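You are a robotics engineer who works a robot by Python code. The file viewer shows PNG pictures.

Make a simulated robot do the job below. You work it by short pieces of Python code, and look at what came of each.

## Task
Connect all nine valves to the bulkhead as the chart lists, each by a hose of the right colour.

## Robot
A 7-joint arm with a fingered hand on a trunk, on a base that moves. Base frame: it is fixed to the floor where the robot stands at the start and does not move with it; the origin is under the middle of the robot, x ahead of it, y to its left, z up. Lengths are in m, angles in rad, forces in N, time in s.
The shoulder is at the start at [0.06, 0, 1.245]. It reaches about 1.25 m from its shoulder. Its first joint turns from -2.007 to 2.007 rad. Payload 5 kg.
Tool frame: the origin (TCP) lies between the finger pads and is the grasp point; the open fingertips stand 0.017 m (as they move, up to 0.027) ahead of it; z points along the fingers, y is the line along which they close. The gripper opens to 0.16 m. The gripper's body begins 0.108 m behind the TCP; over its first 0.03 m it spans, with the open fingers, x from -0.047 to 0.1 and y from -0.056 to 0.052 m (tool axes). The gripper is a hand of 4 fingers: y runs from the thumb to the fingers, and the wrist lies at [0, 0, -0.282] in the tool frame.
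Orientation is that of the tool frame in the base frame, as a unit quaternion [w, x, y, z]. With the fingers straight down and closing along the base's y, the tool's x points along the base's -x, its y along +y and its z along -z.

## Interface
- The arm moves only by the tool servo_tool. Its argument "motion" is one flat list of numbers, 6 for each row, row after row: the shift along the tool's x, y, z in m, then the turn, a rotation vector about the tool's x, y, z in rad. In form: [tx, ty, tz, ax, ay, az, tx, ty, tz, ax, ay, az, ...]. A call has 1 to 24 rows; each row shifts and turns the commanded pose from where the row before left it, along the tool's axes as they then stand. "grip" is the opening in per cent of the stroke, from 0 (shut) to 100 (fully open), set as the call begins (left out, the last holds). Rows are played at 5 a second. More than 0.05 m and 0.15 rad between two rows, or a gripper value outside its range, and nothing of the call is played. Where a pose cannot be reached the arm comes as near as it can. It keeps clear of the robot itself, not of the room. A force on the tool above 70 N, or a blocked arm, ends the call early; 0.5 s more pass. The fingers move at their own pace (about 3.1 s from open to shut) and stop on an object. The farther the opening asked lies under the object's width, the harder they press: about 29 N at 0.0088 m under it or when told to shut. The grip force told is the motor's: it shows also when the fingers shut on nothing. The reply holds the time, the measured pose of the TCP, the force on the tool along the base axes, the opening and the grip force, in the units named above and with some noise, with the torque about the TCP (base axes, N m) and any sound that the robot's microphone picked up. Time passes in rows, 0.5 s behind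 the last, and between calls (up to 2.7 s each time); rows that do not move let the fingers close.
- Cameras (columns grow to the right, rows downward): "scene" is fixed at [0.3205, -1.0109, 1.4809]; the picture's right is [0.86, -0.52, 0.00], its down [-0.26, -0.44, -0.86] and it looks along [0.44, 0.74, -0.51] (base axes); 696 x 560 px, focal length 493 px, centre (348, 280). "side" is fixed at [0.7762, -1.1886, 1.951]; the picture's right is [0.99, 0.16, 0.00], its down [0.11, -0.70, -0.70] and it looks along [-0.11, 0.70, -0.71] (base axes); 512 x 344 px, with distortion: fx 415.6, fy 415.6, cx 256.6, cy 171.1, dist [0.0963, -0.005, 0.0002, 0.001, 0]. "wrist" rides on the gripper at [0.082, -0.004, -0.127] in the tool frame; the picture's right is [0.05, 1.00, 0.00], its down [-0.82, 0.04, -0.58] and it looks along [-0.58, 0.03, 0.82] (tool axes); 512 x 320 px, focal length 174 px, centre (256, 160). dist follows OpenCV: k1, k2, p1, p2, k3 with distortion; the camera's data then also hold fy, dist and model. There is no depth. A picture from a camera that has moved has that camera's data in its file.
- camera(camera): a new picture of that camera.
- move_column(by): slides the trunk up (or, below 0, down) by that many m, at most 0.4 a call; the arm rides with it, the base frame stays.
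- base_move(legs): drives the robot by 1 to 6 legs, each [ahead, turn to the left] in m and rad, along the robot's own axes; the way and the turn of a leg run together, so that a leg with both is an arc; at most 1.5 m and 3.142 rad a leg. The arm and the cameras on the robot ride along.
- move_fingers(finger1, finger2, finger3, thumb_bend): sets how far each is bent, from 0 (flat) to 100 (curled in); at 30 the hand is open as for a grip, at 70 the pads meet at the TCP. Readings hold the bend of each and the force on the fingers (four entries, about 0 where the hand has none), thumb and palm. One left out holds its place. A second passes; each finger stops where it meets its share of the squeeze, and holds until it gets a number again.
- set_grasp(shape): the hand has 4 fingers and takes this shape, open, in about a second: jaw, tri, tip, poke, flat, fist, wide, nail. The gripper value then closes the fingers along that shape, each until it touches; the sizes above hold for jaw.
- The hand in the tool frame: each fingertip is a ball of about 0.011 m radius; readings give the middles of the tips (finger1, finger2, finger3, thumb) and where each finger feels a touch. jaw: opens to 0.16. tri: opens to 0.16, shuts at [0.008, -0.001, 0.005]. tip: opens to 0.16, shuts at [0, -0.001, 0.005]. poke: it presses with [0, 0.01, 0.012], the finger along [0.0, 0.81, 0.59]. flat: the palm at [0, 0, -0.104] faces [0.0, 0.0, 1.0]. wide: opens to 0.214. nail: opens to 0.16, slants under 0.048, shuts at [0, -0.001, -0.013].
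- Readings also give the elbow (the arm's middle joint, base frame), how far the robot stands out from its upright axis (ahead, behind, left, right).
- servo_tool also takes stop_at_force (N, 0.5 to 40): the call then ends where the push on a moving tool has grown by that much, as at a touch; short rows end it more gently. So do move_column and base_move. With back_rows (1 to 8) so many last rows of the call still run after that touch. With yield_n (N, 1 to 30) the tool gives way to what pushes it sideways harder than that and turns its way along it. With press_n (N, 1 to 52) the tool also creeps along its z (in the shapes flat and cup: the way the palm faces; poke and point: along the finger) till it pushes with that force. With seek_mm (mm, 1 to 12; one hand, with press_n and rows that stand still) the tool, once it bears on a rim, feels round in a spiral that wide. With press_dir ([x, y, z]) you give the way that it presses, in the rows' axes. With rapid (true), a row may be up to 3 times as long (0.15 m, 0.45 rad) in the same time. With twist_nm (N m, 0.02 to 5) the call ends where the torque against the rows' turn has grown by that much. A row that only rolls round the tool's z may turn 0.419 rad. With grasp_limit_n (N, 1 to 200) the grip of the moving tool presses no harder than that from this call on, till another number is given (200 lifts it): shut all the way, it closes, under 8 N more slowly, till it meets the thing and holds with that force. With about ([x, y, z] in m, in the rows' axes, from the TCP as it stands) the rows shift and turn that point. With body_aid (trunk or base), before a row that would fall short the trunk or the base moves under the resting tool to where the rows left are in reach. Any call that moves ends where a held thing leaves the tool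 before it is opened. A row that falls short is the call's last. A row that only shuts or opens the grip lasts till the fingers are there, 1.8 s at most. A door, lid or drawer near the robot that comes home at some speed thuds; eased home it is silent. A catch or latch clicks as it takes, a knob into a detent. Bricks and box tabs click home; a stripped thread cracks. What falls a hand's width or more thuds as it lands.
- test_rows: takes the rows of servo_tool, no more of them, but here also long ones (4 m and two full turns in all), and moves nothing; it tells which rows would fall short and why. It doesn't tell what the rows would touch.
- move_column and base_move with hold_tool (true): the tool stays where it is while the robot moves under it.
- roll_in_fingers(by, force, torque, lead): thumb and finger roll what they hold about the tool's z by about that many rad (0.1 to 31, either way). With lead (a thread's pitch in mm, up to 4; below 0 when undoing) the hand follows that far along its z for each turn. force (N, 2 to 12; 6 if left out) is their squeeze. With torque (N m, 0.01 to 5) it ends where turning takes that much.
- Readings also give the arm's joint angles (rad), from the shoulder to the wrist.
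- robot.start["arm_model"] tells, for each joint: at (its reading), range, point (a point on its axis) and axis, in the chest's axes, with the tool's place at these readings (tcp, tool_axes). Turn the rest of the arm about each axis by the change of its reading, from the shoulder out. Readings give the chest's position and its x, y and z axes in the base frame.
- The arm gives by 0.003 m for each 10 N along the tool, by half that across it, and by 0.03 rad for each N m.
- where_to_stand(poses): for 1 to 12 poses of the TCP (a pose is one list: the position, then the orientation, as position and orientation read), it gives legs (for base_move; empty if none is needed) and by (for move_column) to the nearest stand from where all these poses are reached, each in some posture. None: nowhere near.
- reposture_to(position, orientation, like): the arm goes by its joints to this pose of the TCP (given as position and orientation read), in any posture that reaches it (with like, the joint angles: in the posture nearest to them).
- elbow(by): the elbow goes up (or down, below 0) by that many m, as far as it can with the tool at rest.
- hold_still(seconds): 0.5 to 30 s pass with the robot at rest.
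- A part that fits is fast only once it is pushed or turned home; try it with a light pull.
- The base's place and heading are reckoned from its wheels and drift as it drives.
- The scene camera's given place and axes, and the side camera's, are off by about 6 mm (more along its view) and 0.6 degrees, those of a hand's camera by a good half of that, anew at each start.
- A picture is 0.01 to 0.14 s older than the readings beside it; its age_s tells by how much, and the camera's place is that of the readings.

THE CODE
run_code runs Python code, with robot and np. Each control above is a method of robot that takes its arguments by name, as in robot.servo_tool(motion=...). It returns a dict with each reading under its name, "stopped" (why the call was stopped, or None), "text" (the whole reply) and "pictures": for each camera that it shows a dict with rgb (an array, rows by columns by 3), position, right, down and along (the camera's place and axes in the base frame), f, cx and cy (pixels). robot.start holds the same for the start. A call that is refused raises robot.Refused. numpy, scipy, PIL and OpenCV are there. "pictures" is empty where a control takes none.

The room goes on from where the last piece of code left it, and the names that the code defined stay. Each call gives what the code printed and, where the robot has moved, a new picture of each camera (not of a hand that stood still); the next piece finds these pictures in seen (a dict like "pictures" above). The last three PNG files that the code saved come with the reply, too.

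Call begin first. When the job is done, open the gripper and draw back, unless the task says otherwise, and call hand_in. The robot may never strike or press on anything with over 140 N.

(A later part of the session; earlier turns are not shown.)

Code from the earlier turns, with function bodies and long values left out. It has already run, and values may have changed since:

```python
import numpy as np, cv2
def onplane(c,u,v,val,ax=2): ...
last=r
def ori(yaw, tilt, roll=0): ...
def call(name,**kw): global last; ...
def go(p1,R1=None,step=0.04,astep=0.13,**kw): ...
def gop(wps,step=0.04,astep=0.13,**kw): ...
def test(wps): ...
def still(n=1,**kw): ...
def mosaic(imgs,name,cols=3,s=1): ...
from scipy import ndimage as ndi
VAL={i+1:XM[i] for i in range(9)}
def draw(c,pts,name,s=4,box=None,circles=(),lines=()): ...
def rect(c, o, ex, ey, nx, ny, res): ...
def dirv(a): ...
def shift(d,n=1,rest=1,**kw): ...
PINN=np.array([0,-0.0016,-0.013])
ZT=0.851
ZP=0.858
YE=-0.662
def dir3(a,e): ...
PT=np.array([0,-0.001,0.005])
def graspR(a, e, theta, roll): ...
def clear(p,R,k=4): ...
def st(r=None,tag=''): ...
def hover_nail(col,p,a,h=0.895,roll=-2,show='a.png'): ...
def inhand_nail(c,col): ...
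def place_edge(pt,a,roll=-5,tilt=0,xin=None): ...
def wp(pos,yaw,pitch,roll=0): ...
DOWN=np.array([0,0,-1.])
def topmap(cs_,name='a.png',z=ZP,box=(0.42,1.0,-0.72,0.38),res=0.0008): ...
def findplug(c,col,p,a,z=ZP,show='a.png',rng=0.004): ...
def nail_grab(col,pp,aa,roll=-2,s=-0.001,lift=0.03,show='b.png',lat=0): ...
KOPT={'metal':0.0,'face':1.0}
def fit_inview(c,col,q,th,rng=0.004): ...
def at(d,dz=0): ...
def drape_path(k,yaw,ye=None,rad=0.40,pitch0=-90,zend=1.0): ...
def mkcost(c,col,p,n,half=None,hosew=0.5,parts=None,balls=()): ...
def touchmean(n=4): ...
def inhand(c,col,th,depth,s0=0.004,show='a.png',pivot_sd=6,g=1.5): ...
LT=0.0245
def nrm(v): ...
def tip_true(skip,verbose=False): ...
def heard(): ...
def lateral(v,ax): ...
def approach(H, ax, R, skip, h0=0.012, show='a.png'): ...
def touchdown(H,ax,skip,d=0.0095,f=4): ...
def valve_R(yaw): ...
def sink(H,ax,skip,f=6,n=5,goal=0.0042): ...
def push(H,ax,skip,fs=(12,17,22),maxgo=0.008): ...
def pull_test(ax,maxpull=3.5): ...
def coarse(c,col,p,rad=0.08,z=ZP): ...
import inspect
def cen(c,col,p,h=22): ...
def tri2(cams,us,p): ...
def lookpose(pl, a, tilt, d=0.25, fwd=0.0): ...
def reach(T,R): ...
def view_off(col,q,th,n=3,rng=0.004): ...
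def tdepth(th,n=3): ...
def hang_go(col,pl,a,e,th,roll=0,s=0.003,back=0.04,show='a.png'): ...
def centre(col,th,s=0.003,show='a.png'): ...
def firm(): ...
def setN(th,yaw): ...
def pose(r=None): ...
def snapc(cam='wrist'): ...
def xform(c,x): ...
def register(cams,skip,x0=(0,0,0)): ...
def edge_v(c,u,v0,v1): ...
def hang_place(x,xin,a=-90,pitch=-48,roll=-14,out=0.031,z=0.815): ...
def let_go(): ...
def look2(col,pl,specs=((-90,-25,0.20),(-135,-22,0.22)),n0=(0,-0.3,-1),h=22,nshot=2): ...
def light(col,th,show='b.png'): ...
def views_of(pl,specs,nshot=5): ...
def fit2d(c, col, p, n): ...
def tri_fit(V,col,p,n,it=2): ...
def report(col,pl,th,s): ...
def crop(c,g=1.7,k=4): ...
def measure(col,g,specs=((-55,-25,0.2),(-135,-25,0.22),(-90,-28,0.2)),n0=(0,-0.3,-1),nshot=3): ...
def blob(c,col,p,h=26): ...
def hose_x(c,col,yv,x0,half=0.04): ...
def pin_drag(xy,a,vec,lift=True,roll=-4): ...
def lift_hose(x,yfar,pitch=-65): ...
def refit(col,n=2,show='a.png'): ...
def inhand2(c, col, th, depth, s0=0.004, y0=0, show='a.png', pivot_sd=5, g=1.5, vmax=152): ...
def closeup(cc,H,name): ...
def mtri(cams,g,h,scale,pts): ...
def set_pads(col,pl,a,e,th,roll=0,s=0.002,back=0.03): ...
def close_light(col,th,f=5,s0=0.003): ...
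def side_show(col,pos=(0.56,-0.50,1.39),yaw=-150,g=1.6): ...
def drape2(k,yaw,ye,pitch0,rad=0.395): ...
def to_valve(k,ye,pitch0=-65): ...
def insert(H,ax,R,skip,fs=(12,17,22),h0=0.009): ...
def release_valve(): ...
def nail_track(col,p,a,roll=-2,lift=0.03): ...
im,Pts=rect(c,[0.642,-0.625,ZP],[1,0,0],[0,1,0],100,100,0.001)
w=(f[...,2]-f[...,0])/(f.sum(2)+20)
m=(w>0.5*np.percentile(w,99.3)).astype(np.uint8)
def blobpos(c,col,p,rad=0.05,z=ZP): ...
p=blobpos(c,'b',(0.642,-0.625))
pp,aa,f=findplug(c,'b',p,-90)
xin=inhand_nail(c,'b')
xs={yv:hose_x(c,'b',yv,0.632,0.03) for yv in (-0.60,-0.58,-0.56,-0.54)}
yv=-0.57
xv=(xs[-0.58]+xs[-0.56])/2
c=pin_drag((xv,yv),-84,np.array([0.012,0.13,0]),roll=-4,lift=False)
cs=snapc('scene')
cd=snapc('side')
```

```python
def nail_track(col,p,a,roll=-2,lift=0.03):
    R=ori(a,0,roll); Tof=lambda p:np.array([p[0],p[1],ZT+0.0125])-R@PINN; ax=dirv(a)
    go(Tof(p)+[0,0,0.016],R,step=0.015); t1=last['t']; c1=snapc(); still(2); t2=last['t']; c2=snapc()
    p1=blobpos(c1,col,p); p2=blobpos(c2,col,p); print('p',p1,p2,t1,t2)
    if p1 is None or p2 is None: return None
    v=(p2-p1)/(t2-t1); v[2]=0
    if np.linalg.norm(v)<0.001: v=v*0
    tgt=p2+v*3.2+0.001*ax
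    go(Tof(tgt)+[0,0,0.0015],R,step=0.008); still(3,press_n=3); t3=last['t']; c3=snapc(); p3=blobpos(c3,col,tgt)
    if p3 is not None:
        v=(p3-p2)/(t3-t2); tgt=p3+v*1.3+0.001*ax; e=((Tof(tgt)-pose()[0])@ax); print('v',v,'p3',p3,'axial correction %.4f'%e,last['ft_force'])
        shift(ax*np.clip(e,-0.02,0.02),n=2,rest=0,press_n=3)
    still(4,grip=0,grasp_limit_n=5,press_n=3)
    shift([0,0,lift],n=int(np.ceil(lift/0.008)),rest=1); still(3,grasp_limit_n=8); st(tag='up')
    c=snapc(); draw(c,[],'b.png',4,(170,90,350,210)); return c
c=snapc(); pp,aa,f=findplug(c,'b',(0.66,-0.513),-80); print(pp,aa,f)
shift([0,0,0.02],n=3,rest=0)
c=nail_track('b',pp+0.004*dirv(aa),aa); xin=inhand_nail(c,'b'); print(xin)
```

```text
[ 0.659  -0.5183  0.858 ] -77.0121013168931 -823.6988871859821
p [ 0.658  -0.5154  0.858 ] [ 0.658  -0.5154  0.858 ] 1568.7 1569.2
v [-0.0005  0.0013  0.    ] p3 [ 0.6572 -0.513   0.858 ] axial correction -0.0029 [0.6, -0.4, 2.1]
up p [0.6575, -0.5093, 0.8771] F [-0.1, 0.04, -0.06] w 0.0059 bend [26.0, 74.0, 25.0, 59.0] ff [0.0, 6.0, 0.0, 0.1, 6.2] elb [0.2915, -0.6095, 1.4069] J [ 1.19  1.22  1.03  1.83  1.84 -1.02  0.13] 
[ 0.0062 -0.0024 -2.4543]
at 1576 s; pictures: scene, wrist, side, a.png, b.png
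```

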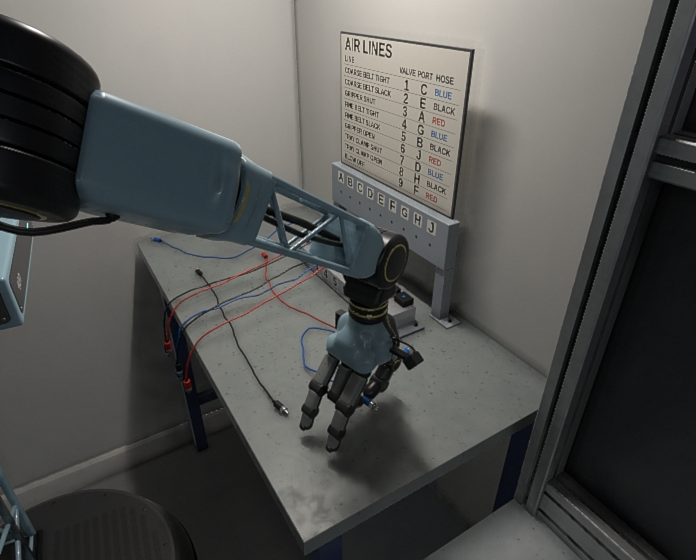

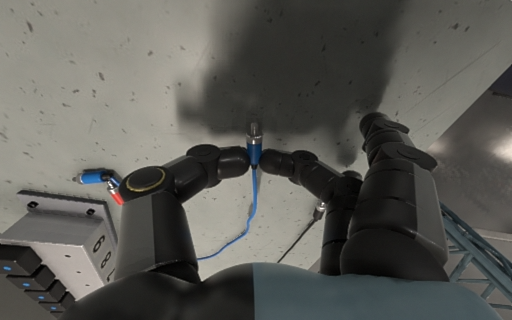

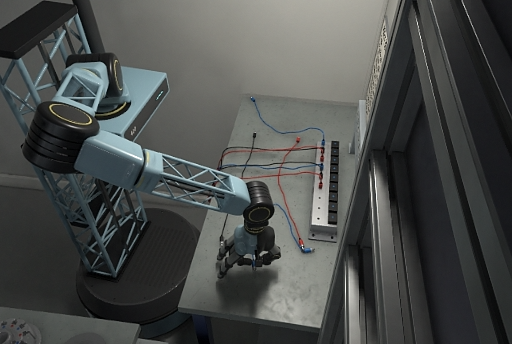

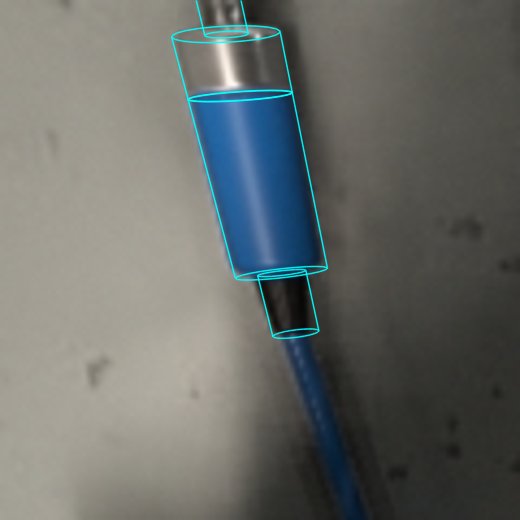

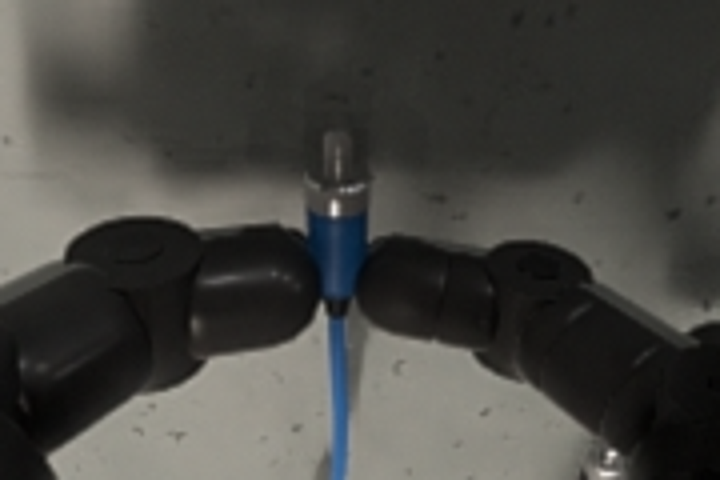

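```python
R=ori(-90,0,-2)
W=[(np.array(p),R) for p in [(0.68,-0.47,1.0),(0.72,-0.45,1.15),(0.76,-0.47,1.32),(0.76,-0.50,1.43)]]
print(test(W).split('\n')[0]); gop(W,step=0.018); st()
c=snapc(); mosaic([crop(c)],'a.png',cols=1)
if last['finger forces'][1]>2:
    go(np.array([0.61,-0.245,1.43]),R,step=0.012); still(8); st()
```

```text
every row is in reach
 p [0.7662, -0.4948, 1.4292] F [0.7, 0.4, -1.0] w 0.0058 bend [26.0, 74.0, 27.0, 59.0] ff [0.0, 5.7, 0.0, 0.1, 6.0] elb [0.3326, -0.4677, 1.5903] J [ 0.99  0.81  1.37  1.09  2.33 -1.8   0.  ] 
 p [0.6114, -0.2394, 1.4301] F [0.33, -0.07, -0.37] w 0.0044 bend [27.0, 74.0, 27.0, 87.0] ff [0.0, 6.2, 0.1, 0.0, 6.8] elb [0.1858, -0.4032, 1.6914] J [ 1.36  0.52  1.8   1.74  2.64 -1.57  0.39]
at 1593 s; pictures: scene, wrist, side, a.png
```

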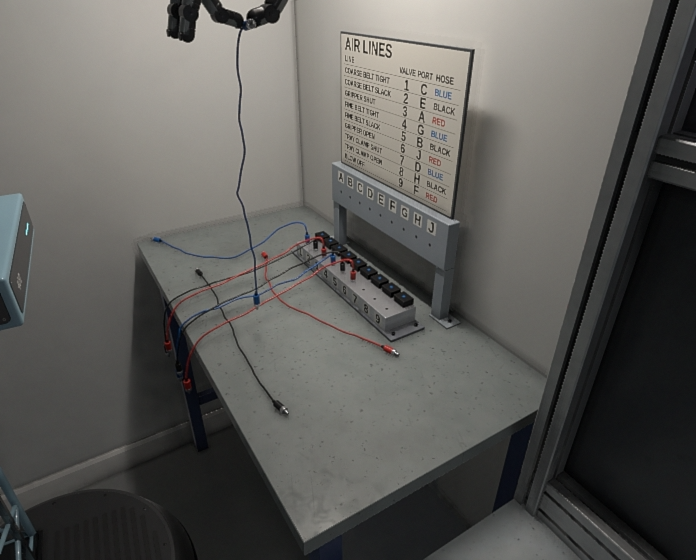

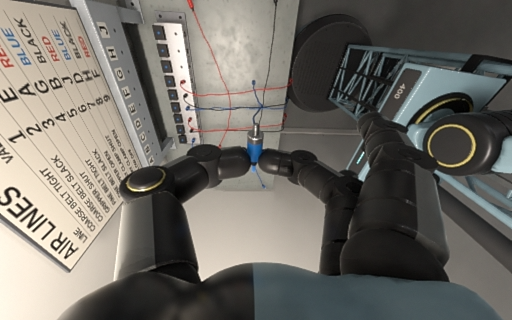

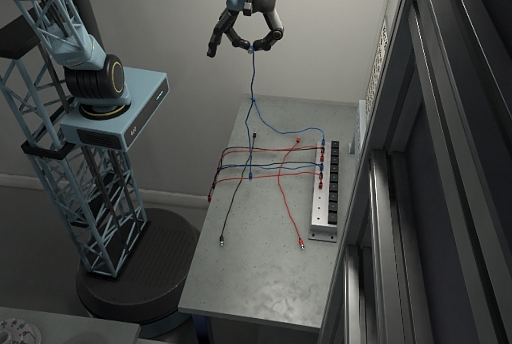

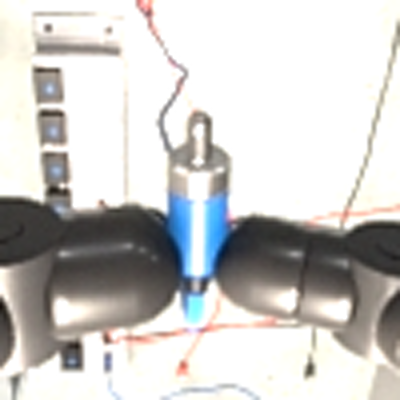

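```python
R=ori(-90,0,-2)
W=[(np.array(p),R) for p in [(0.612,-0.245,1.385),(0.63,-0.275,1.335),(0.675,-0.35,1.255),(0.595,-0.44,1.155),(0.567,-0.52,1.065),(0.565,-0.60,0.97),(0.565,-0.655,0.895)]]
gop(W,step=0.014); st(); c=snapc(); cd=snapc('side')
xin=inhand_nail(c,'b'); print(xin); mosaic([crop(c)],'b.png',cols=1); topmap([cd],'a.png',box=(0.45,0.95,-0.72,0.0),res=0.0009)
```

```text
p [0.5677, -0.6513, 0.8939] F [-0.2, 0.2, 0.3] w 0.0035 bend [27.0, 74.0, 27.0, 59.0] ff [0.1, 6.5, 0.1, 0.0, 7.1] elb [0.189, -0.6308, 1.4279] J [ 1.41  1.18  1.    1.78  1.92 -1.    0.04] 
[ 0.0069 -0.0024 -2.407 ]
at 1610 s; pictures: scene, wrist, side, b.png, a.png
```

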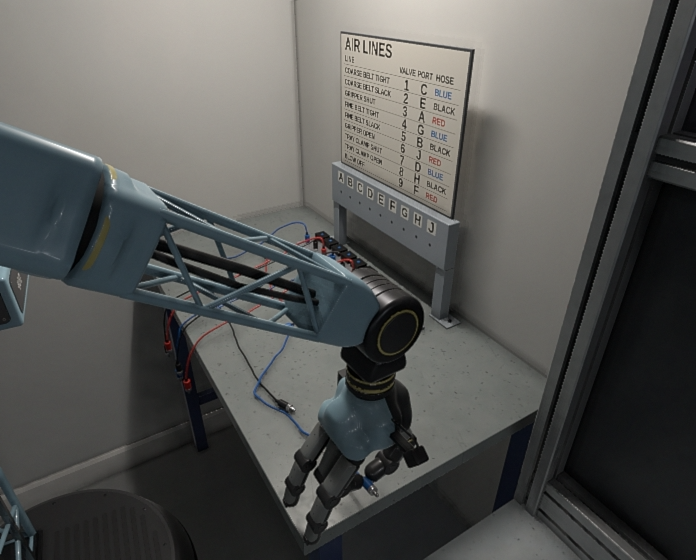

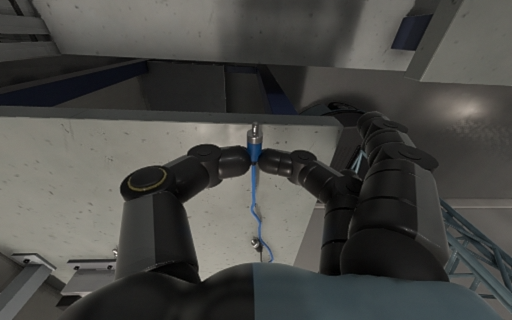

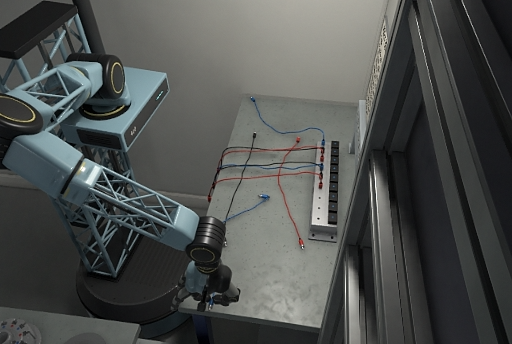

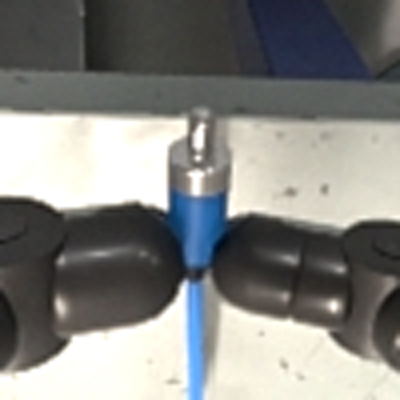

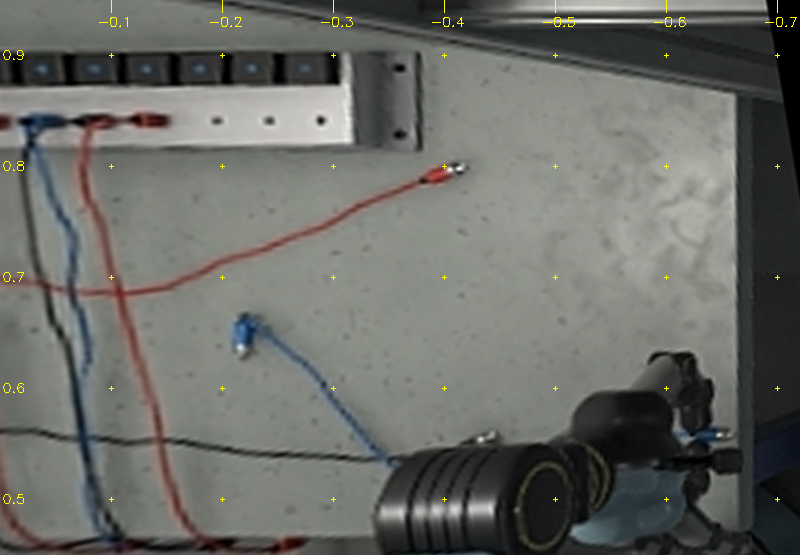

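```python
c1=place_edge((0.562,YE-0.021,0.853),-87,roll=-3,tilt=-8,xin=xin)
ims=[crop(c1)]; g=np.array([0.562,-0.683,0.845]); U=[blob(c1,'b',g,30)]
for i in range(3):
    still(3); k=snapc(); ims.append(crop(k)); U.append(blob(k,'b',g,30))
print(np.array(U)); mosaic(ims,'a.png',cols=4,s=0.9)
```

```text
STOPPED stopped in row 6: the force on the tool changed by as much as was asked; the commanded pose now lies on the row's line, as far along as the tool got
place err [-0.0002 -0.0007  0.007 ]
 p [0.5629, -0.6726, 0.8532] F [-0.03, 0.13, 0.77] w 0.0035 bend [27.0, 74.0, 26.0, 59.0] ff [0.1, 6.9, 0.7, 0.0, 7.6] elb [0.1863, -0.6501, 1.371] J [ 1.42  1.3   1.    1.62  2.01 -1.08 -0.17] 
open p [0.563, -0.6726, 0.8531] F [-0.15, -0.04, -0.09] w 0.0239 bend [1.0, 69.0, 2.0, 54.0] ff [0.1, 0.0, 0.0, 0.0, 0.0] elb [0.1836, -0.6484, 1.3635] J [ 1.42  1.3   1.    1.62  2.01 -1.08 -0.17] 
[[259.3649 120.3761]
 [259.0405 120.4129]
 [259.1011 120.4805]
 [259.0049 120.3952]]
at 1621 s; pictures: scene, wrist, side, a.png
```

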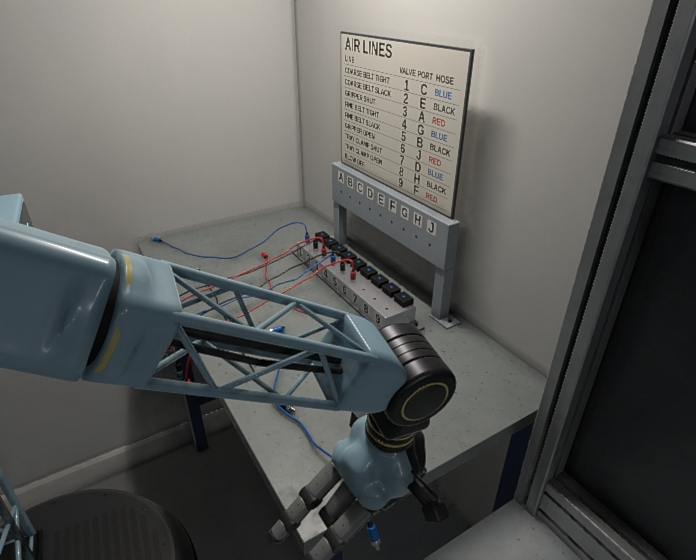

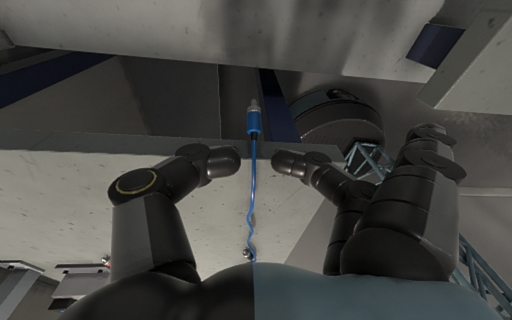

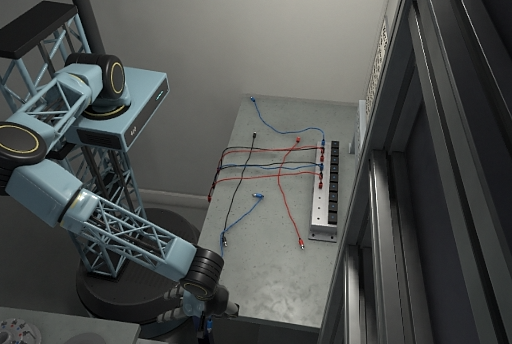

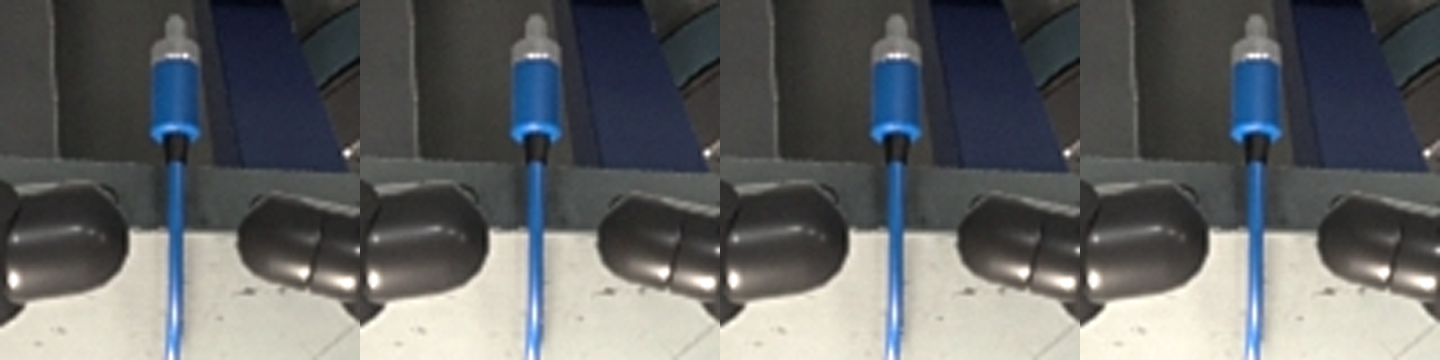

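```python
cs=snapc('scene'); g0=np.array([0.56,-0.692,0.825]); g=tri2([cs,k],[cen(cs,'b',g0,14),blob(k,'b',g0,26)],g0); print(g)
p0,R0=pose(); go(p0+[0,-0.012,0.025],R0,step=0.02); call('set_grasp',shape='tip'); still(2,grip=17)
p_,n_,V=measure('b',g,specs=((-60,-20,0.2),(-130,-20,0.21),(-90,-12,0.19)),n0=dir3(-88,-50),nshot=1)
```

```text
[ 0.5555 -0.6994  0.8374]
view -60 -20 d 0.20 err [-0.0012  0.0011  0.0004]
view -130 -20 d 0.21 err [ 0.0024 -0.0012  0.    ]
view -90 -12 d 0.19 err [-0.0003 -0.0003  0.0005]
   sd [0. 0.]
   sd [0. 0.]
   sd [0. 0.]
tri [ 0.5613 -0.6859  0.8243] res [0.0005 0.0004 0.0002]
   sd [0. 0.]
   sd [0. 0.]
   sd [0. 0.]
tri [ 0.5612 -0.686   0.8243] res [0.0005 0.0004 0.0002]
[ 0.5612 -0.686   0.8243] [ 0.0162 -0.6102 -0.7921] az -88.5 el -52.4
at 1633 s; pictures: scene, wrist, side, a.png
```

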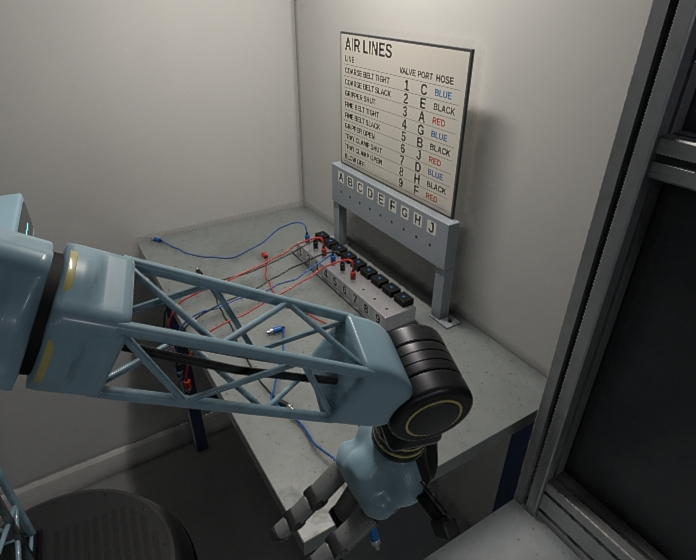

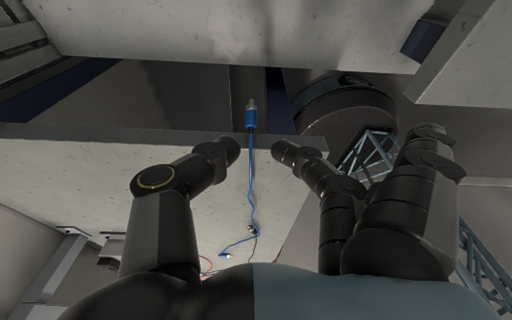

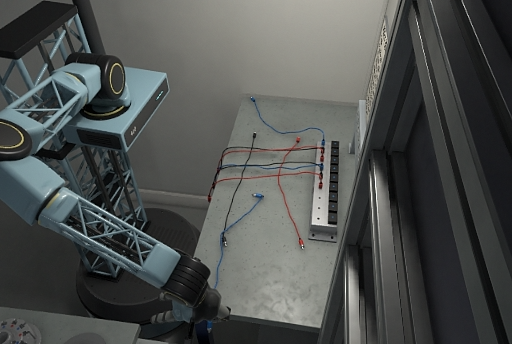

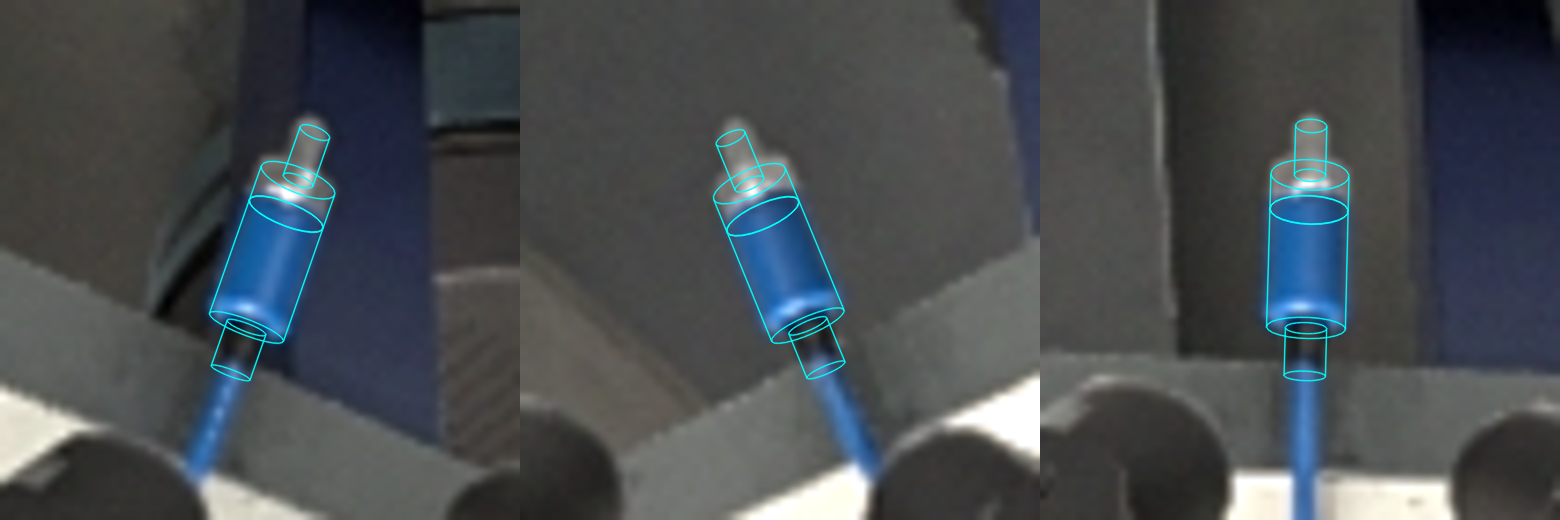

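```python
pl=p_.copy(); TH=52; s=0.000
def best_roll(pl,a,e,th,s,rolls=(-20,-15,-10,-5,0,5)):
    out=[]
    for roll in rolls:
        R=graspR(a,e,th,roll); T=pl-s*dir3(a,e)-R@PT; out.append((clear(T,R,1)[0][0],-abs(roll),roll))
    return max(out)[2]
roll=best_roll(pl,-88.5,-52,TH,s); print(roll)
c=set_pads('b',pl,-88.5,-52,TH,roll=roll,s=s)
d,Q,N=close_light('b',TH,f=10)
```

```text
0
clear [(0.0064, 'f3d', 'table'), (0.009, 'thd', 'table'), (0.0101, 'thm', 'table')] reach 0.699
  predicted axial 0.0006 lat 0.0009 depth -0.0006 | seen-minus-predicted axial -0.0008 lat 0.0002 yaw -0.9 w 0.0282 [0.0, 0.0, 0.1, 0.0, 0.0, 0.0] None
 p [0.5667, -0.6823, 0.8289] F [-1.51, 0.23, 1.67] w 0.1182 bend [11.0, 68.0, 1.0, 68.0] ff [0.0, 7.6, 0.0, 0.0, 7.7] elb [0.1932, -0.6433, 1.3838] J [ 1.4   1.25  0.92  1.7   1.88 -0.91 -0.03] 
depth -0.001042226629982292
in hand s 0.0000 y -0.0001 yaw -1.6 theta 49.7 -239.7
at 1641 s; pictures: scene, wrist, side, a.png, b.png
```

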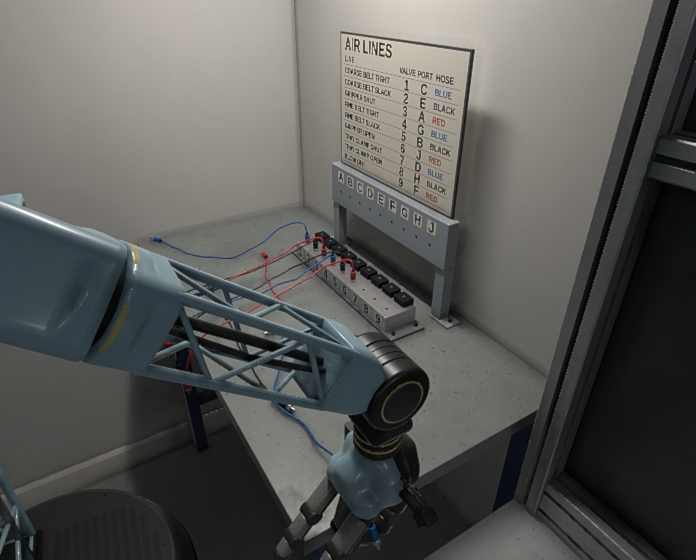

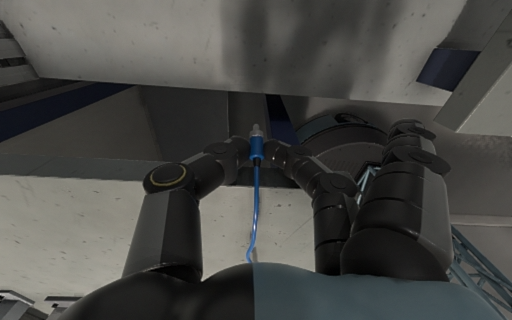

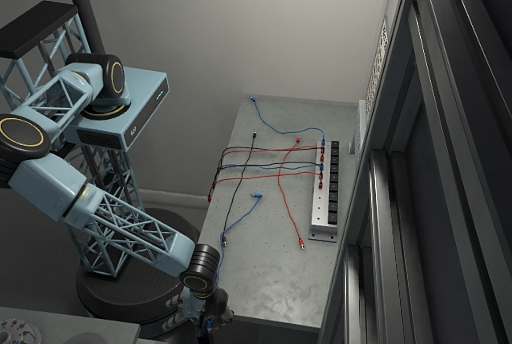

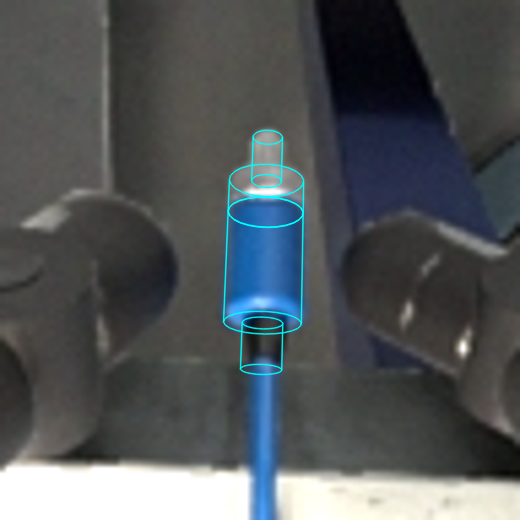

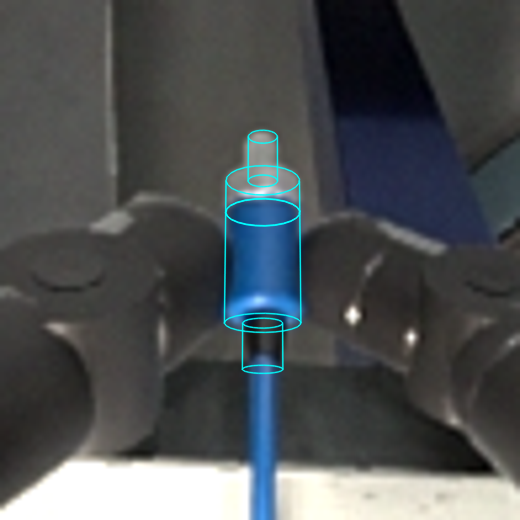

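```python
shift([-0.002,-0.008,0.03],n=4,rest=0); shift([0,0,0.04],n=2)
still(3,grip=0,grasp_limit_n=12); firm()
W=[wp((0.565,-0.62,1.08),-90,-55),wp((0.57,-0.50,1.24),-90,-52),wp((0.60,-0.38,1.37),-90,-52),wp((0.60,-0.34,1.44),-90,-52)]
print(test(W).split('\n')[0]); gop(W,step=0.022); call('move_fingers',finger1=0,finger3=0); still(1); st()
Q,N=refit('b',n=1)
```

```text
firm p [0.5636, -0.6897, 0.8995] F [0.21, -0.67, -0.34] w 0.1284 bend [1.0, 69.0, 0.0, 68.0] ff [0.0, 25.6, 0.0, 0.0, 25.9] elb [0.1769, -0.6308, 1.4295] J [ 1.44  1.17  0.98  1.72  1.96 -0.97 -0.08] 
every row is in reach
 p [0.6033, -0.3345, 1.4423] F [-0.43, 0.38, -0.06] w 0.1284 bend [1.0, 69.0, 0.0, 68.0] ff [0.0, 25.1, 0.0, 0.0, 25.0] elb [0.1537, -0.4236, 1.6824] J [ 1.51  0.56  1.81  1.7   2.6  -1.59  0.24] 
in hand s -0.0000 y 0.0000 yaw -5.5 theta 45.7 -177.4
depth -0.0020661542792455158 [0.0015 0.     0.0028] [ 0.6952 -0.0951  0.7125]
at 1663 s; pictures: scene, wrist, side, a.png
```

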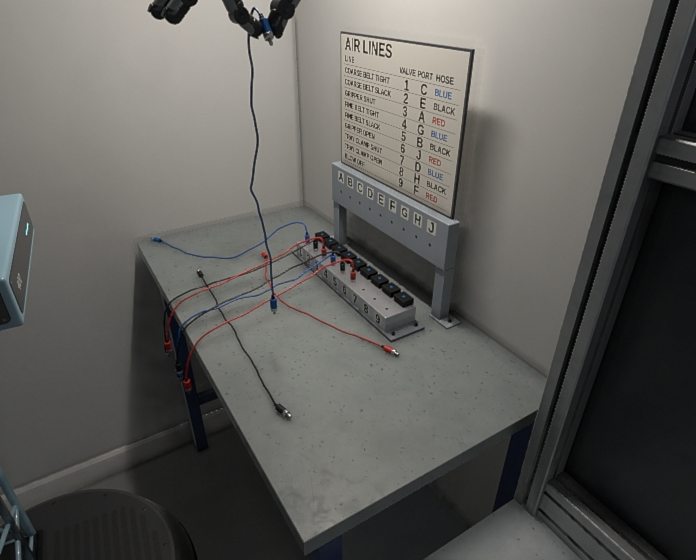

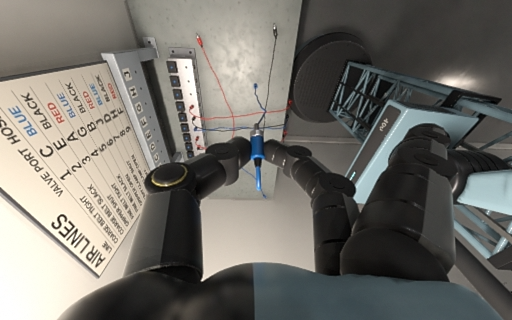

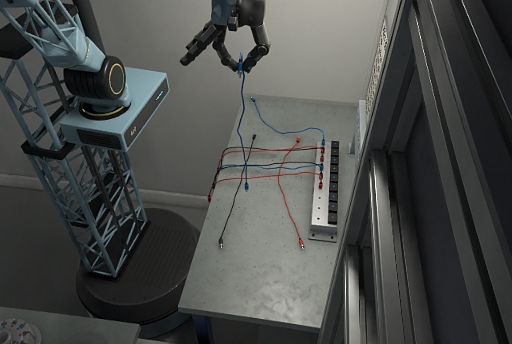

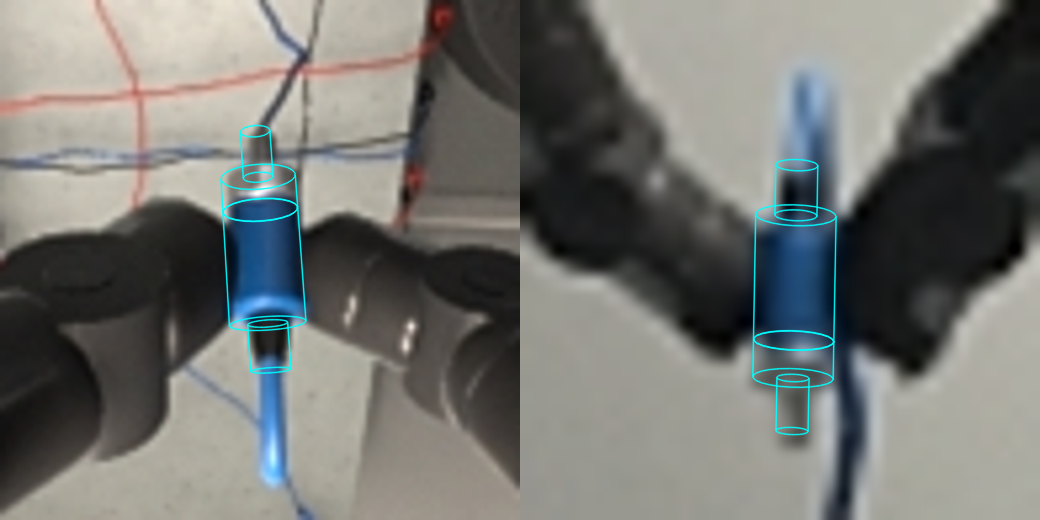

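```python
TH=49; N=setN(49,-4.5); yaw=-97
if to_valve(7,-0.305,pitch0=-52):
    Rv=valve_R(yaw); H=VAL[7]; skip=(0,1,2,3,4,5,6)
    go(H+[0,0,0.012]-Rv@(Q+LT*N),Rv,step=0.01); still(1); st()
    d=tdepth(TH); c=snapc(); q2,n2=inhand(c,'b',TH,d,s0=0.001,g=1.4); print(d,q2,n2); mosaic([crop(c,1.3,7)],'b.png',cols=1)
```

```text
every row is in reach [(0.0312, 'thp', 'bulk')]
 p [0.8403, -0.2277, 0.9658] F [-0.24, -0.38, -0.26] w 0.1278 bend [1.0, 69.0, 0.0, 68.0] ff [0.0, 24.5, 0.0, 0.0, 24.0] elb [0.4045, -0.5746, 1.2188] J [ 0.96  1.65  1.5   1.49  2.17 -1.2   0.44] 
 p [0.8415, -0.2282, 0.9355] F [-0.74, -0.01, -0.16] w 0.1278 bend [1.0, 69.0, 0.0, 68.0] ff [0.1, 24.6, 0.0, 0.0, 24.0] elb [0.4036, -0.5725, 1.2012] J [ 0.96  1.68  1.47  1.48  2.16 -1.18  0.42] 
in hand s 0.0002 y 0.0001 yaw -6.6 theta 45.8 -143.9
-0.002972922404685739 [0.0023 0.0001 0.0023] [ 0.6921 -0.1154  0.7126]
at 1686 s; pictures: scene, wrist, side, a.png, b.png
```

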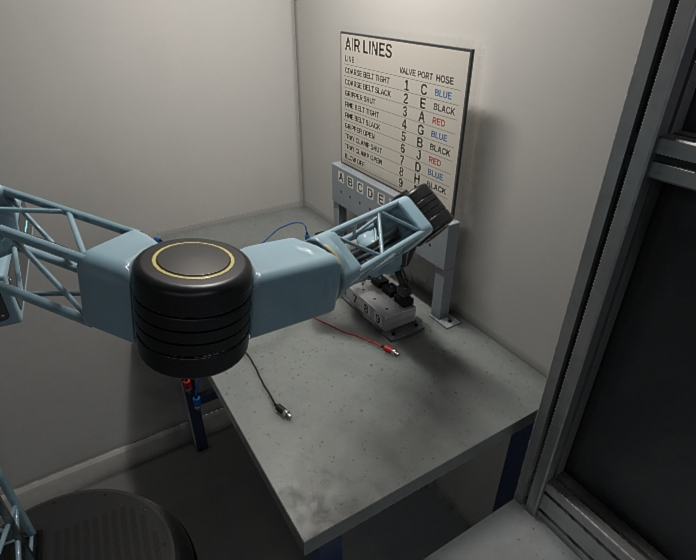

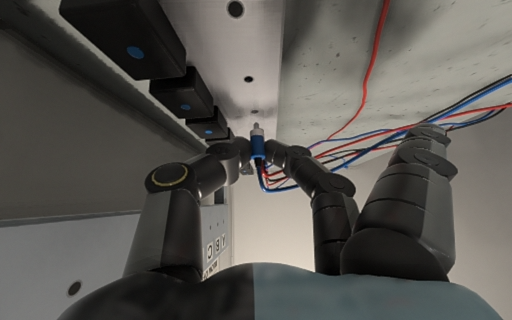

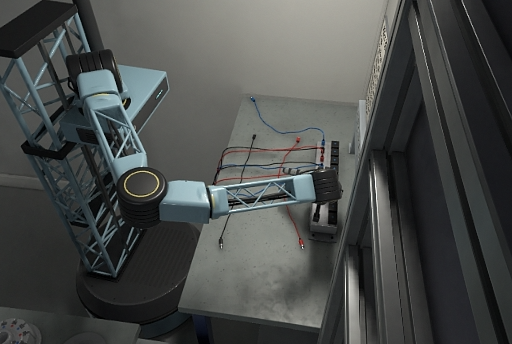

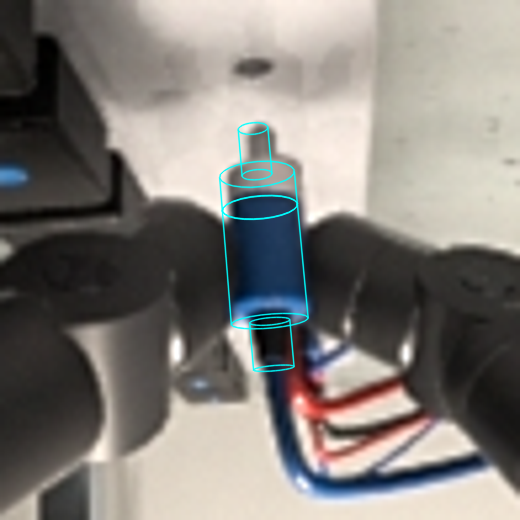

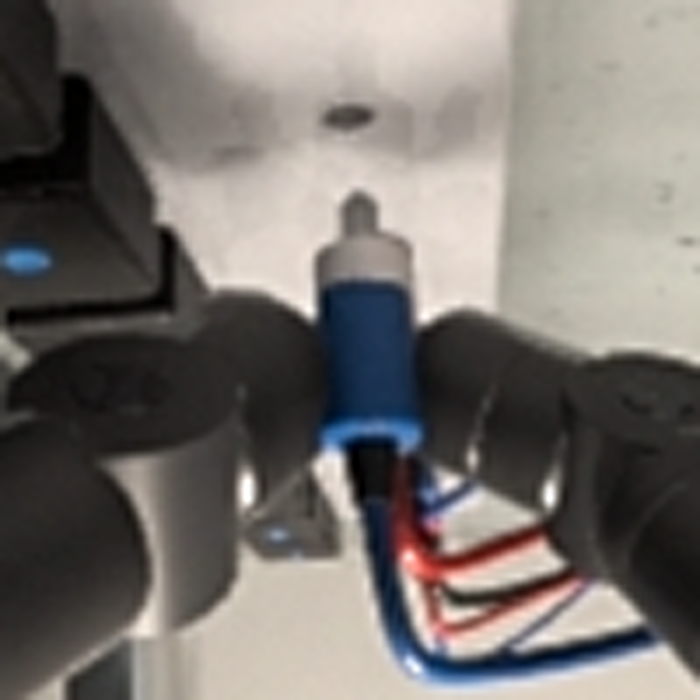

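```python
Q=q2+[0,0.0001,0]; N=setN(47.5,-5.3); Rv=valve_R(yaw)
ok=insert(H,DOWN,Rv,skip,h0=0.008)
```

```text
locate err [ 0.0016  0.0021  0.0006  0.0004 -0.0016  0.0004] [(7, 0.1), (16, 0.0), (24, 0.4), (25, 0.4), (26, 0.1)]
  gap 0.0078 lateral [-0.0004  0.0041  0.    ]
  gap 0.0062 lateral [0.0005 0.0003 0.    ]
  gap 0.0029 lateral [ 0.0002 -0.0005  0.    ]
STOPPED stopped in row 7: the force on the tool changed by as much as was asked; the commanded pose now lies on the row's line, as far along as the tool got
  depth 0.0014 lateral [ 0.0001 -0.0003  0.    ] F [1.4, -0.89, -0.17]
  depth 0.0019 lat [0.0001 0.0001 0.    ] F [ 1.35 -1.28  5.18] ff 25.1 False
  push 12 gone 0.0022 [1.2, -1.4, 9.8] ff 26.2 28.4  
  push 17 gone 0.0033 [2.9, 0.8, 16.0] ff 27.2 29.7  
  push 22 gone 0.0069 [0.2, 2.0, 21.7] ff 28.9 41.7 SNAP 
True depth 0.009089776833286156 [0.0003 0.     0.    ] [None, [0.0006, 0.0066, 0.0028], None, [0.0027, -0.0083, 0.0019]]
  pull (push N, back m): [(12.2, 0.0004), (4.2, 0.0003), (-1.9, 0.0005), (-5.3, 0.0008)] HELD
at 1703 s; pictures: scene, wrist, side, a.png, b.png, c.png
```

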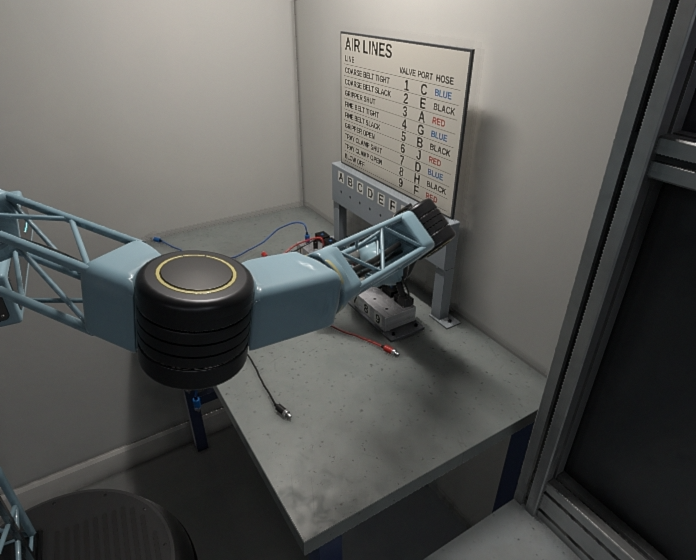

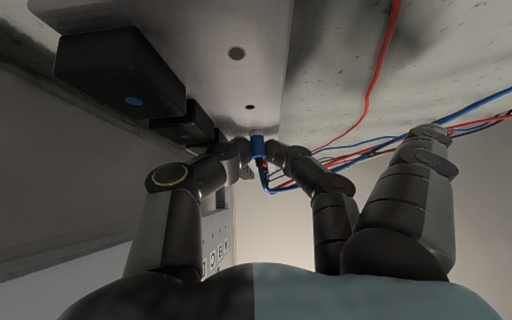

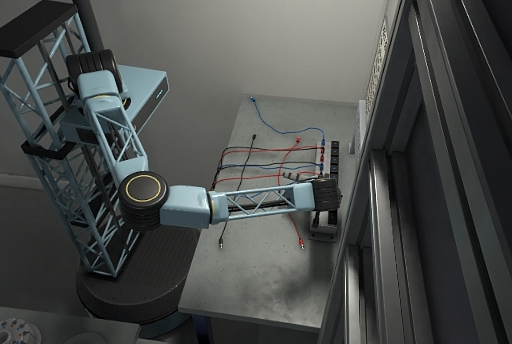

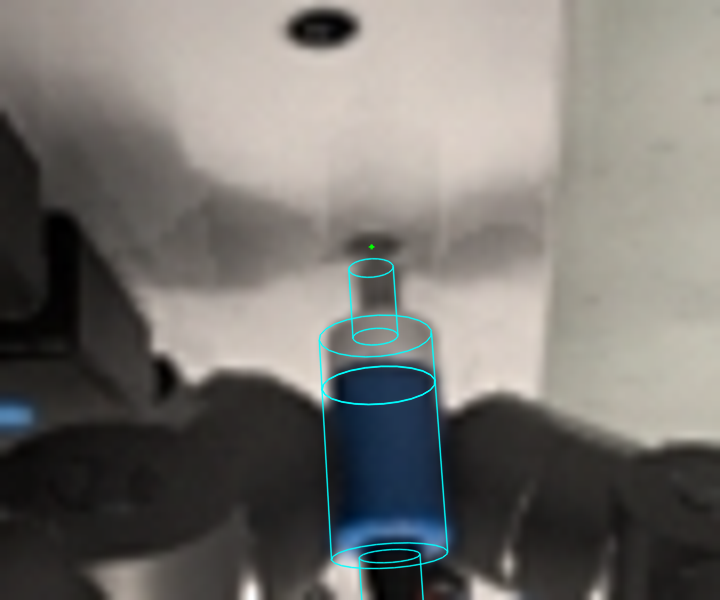

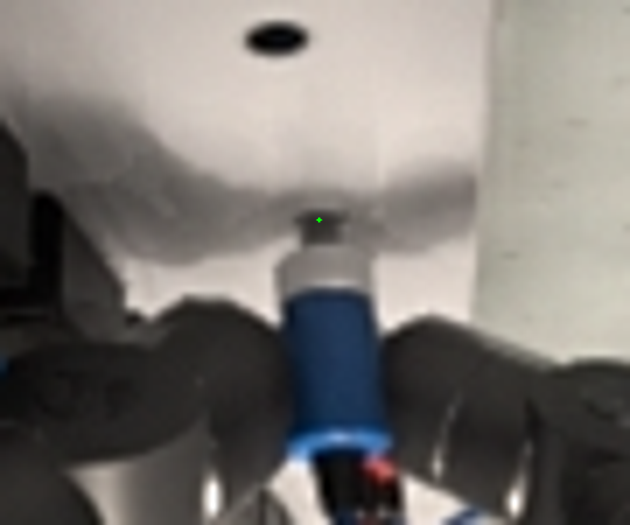

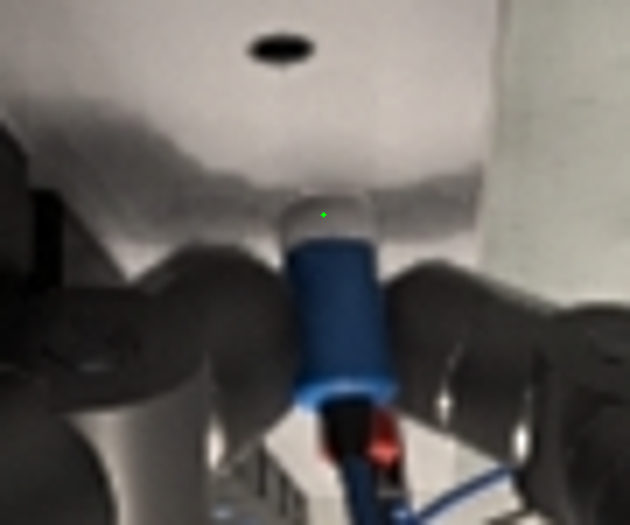

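```python
def release_valve():
    tb=last['bend'][3]; call('move_fingers',finger2=62,thumb_bend=tb-0.2); still(1); print('  open',last['finger forces'],last['ft_force'],last.get('touch'),'heard' in last['text'])
    R0=pose()[1]; back=nrm(-R0[:,2]*[1,1,0]) if abs(R0[2,2])<0.999 else np.array([0,-1,0.])
    shift(back*0.010+[0,0,0.012],n=4,rest=0)
    shift(back*0.05+[-0.01,0,0.06],n=5,rest=0); shift([-0.06,-0.03,0.06],n=4); st()
release_valve()
go((0.58,-0.45,1.05),ori(-90,5)); call('set_grasp',shape='nail'); still(5,grip=15); st()
c=snapc(); cs=snapc('scene'); cd=snapc('side'); topmap([cs,c],'b.png',res=0.0012)
pk=onplane(cs,283,411,ZP); print(pk)
```

```text
open [0.0, 0.0, 0.0, 0.0, 10.3, 0.0] [-8.0, -0.8, 5.3] [None, None, None, [0.004, -0.0301, 0.0022]] False
 p [0.7684, -0.3186, 1.0492] F [-0.4, 0.3, -0.2] w 0.1329 bend [0.0, 62.0, 0.0, 68.0] ff [0.0, 0.1, 0.0, 0.0, 0.0] elb [0.3143, -0.6256, 1.2574] J [ 1.16  1.57  1.56  1.59  2.29 -1.32  0.4 ] 
 p [0.5845, -0.4478, 1.0503] F [0.06, -0.03, 0.01] w 0.024 bend [5.0, 70.0, 2.0, 54.0] ff [0.1, 0.0, 0.0, 0.1, 0.0] elb [0.1865, -0.6223, 1.452] J [ 1.43  1.17  1.47  2.14  1.8  -1.32  0.57] 
[ 0.5401 -0.44    0.858 ]
at 1716 s; pictures: scene, wrist, side, b.png
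```

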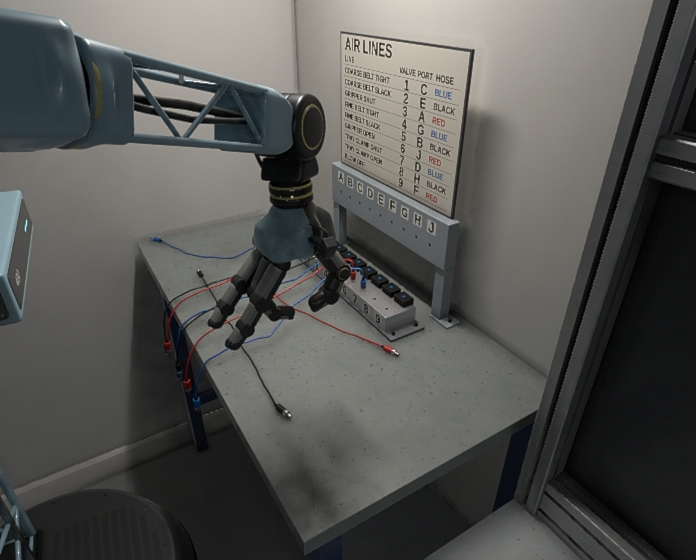

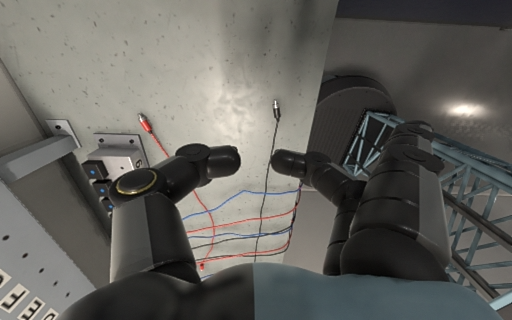

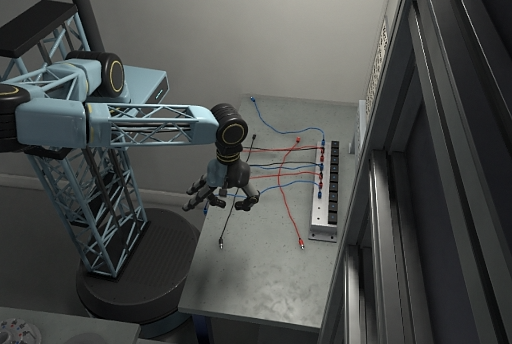

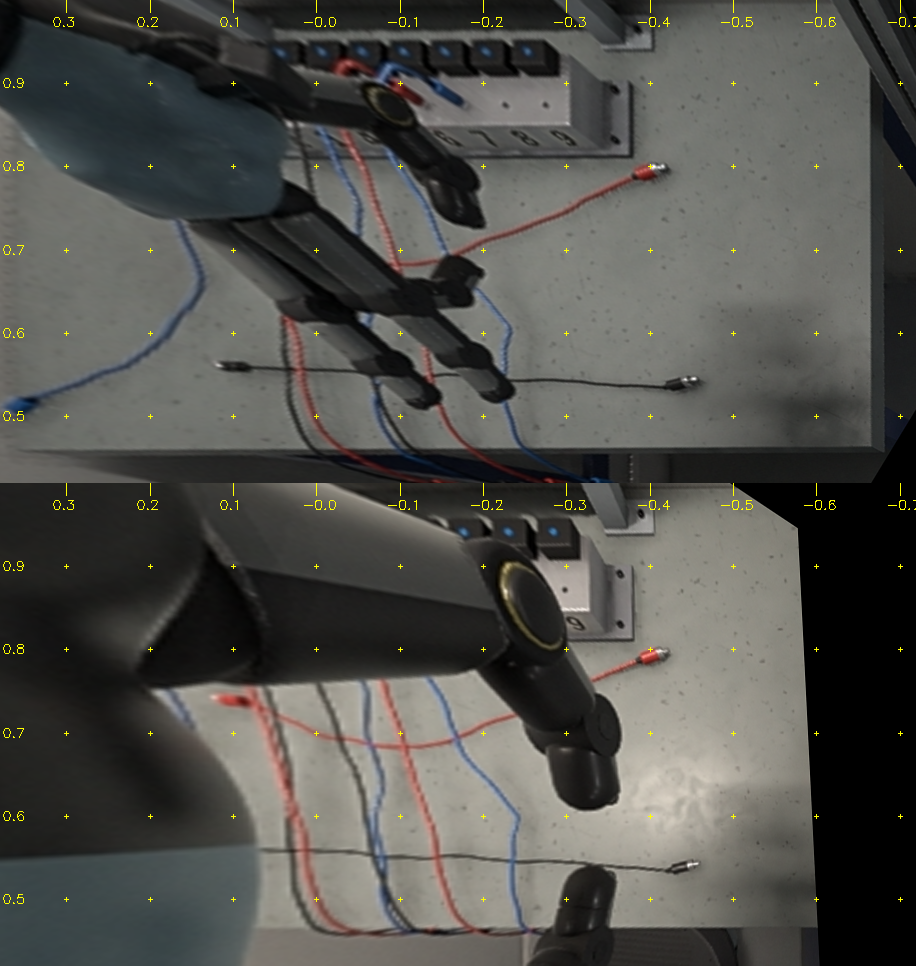

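```python
KOPT.update(metal=0,face=1,hose=0.5)
pp,aa=hover_nail('k',np.array([0.539,-0.437,ZP]),-78)
if np.linalg.norm(pp[:2]-[0.539,-0.437])<0.005:
    c=nail_grab('k',pp,aa); xin=inhand_nail(c,'k'); print(xin)
```

```text
plug [ 0.5388 -0.4361  0.858 ] -78.49786695199231 -113.88163757324219
refit [-0.001   0.0001  0.    ] down at [ 0.0011  0.0001 -0.0029] [-0.2, -0.9, 2.4]
up p [0.5385, -0.4326, 0.8775] F [-0.04, 0.21, -0.25] w 0.0055 bend [25.0, 74.0, 27.0, 58.0] ff [0.1, 6.2, 0.0, 0.1, 6.5] elb [0.192, -0.6546, 1.3494] J [ 1.42  1.35  1.2   2.19  1.56 -1.18  0.44] 
[ 0.0004 -0.0025 -0.0694]
at 1727 s; pictures: scene, wrist, side, a.png, b.png
```

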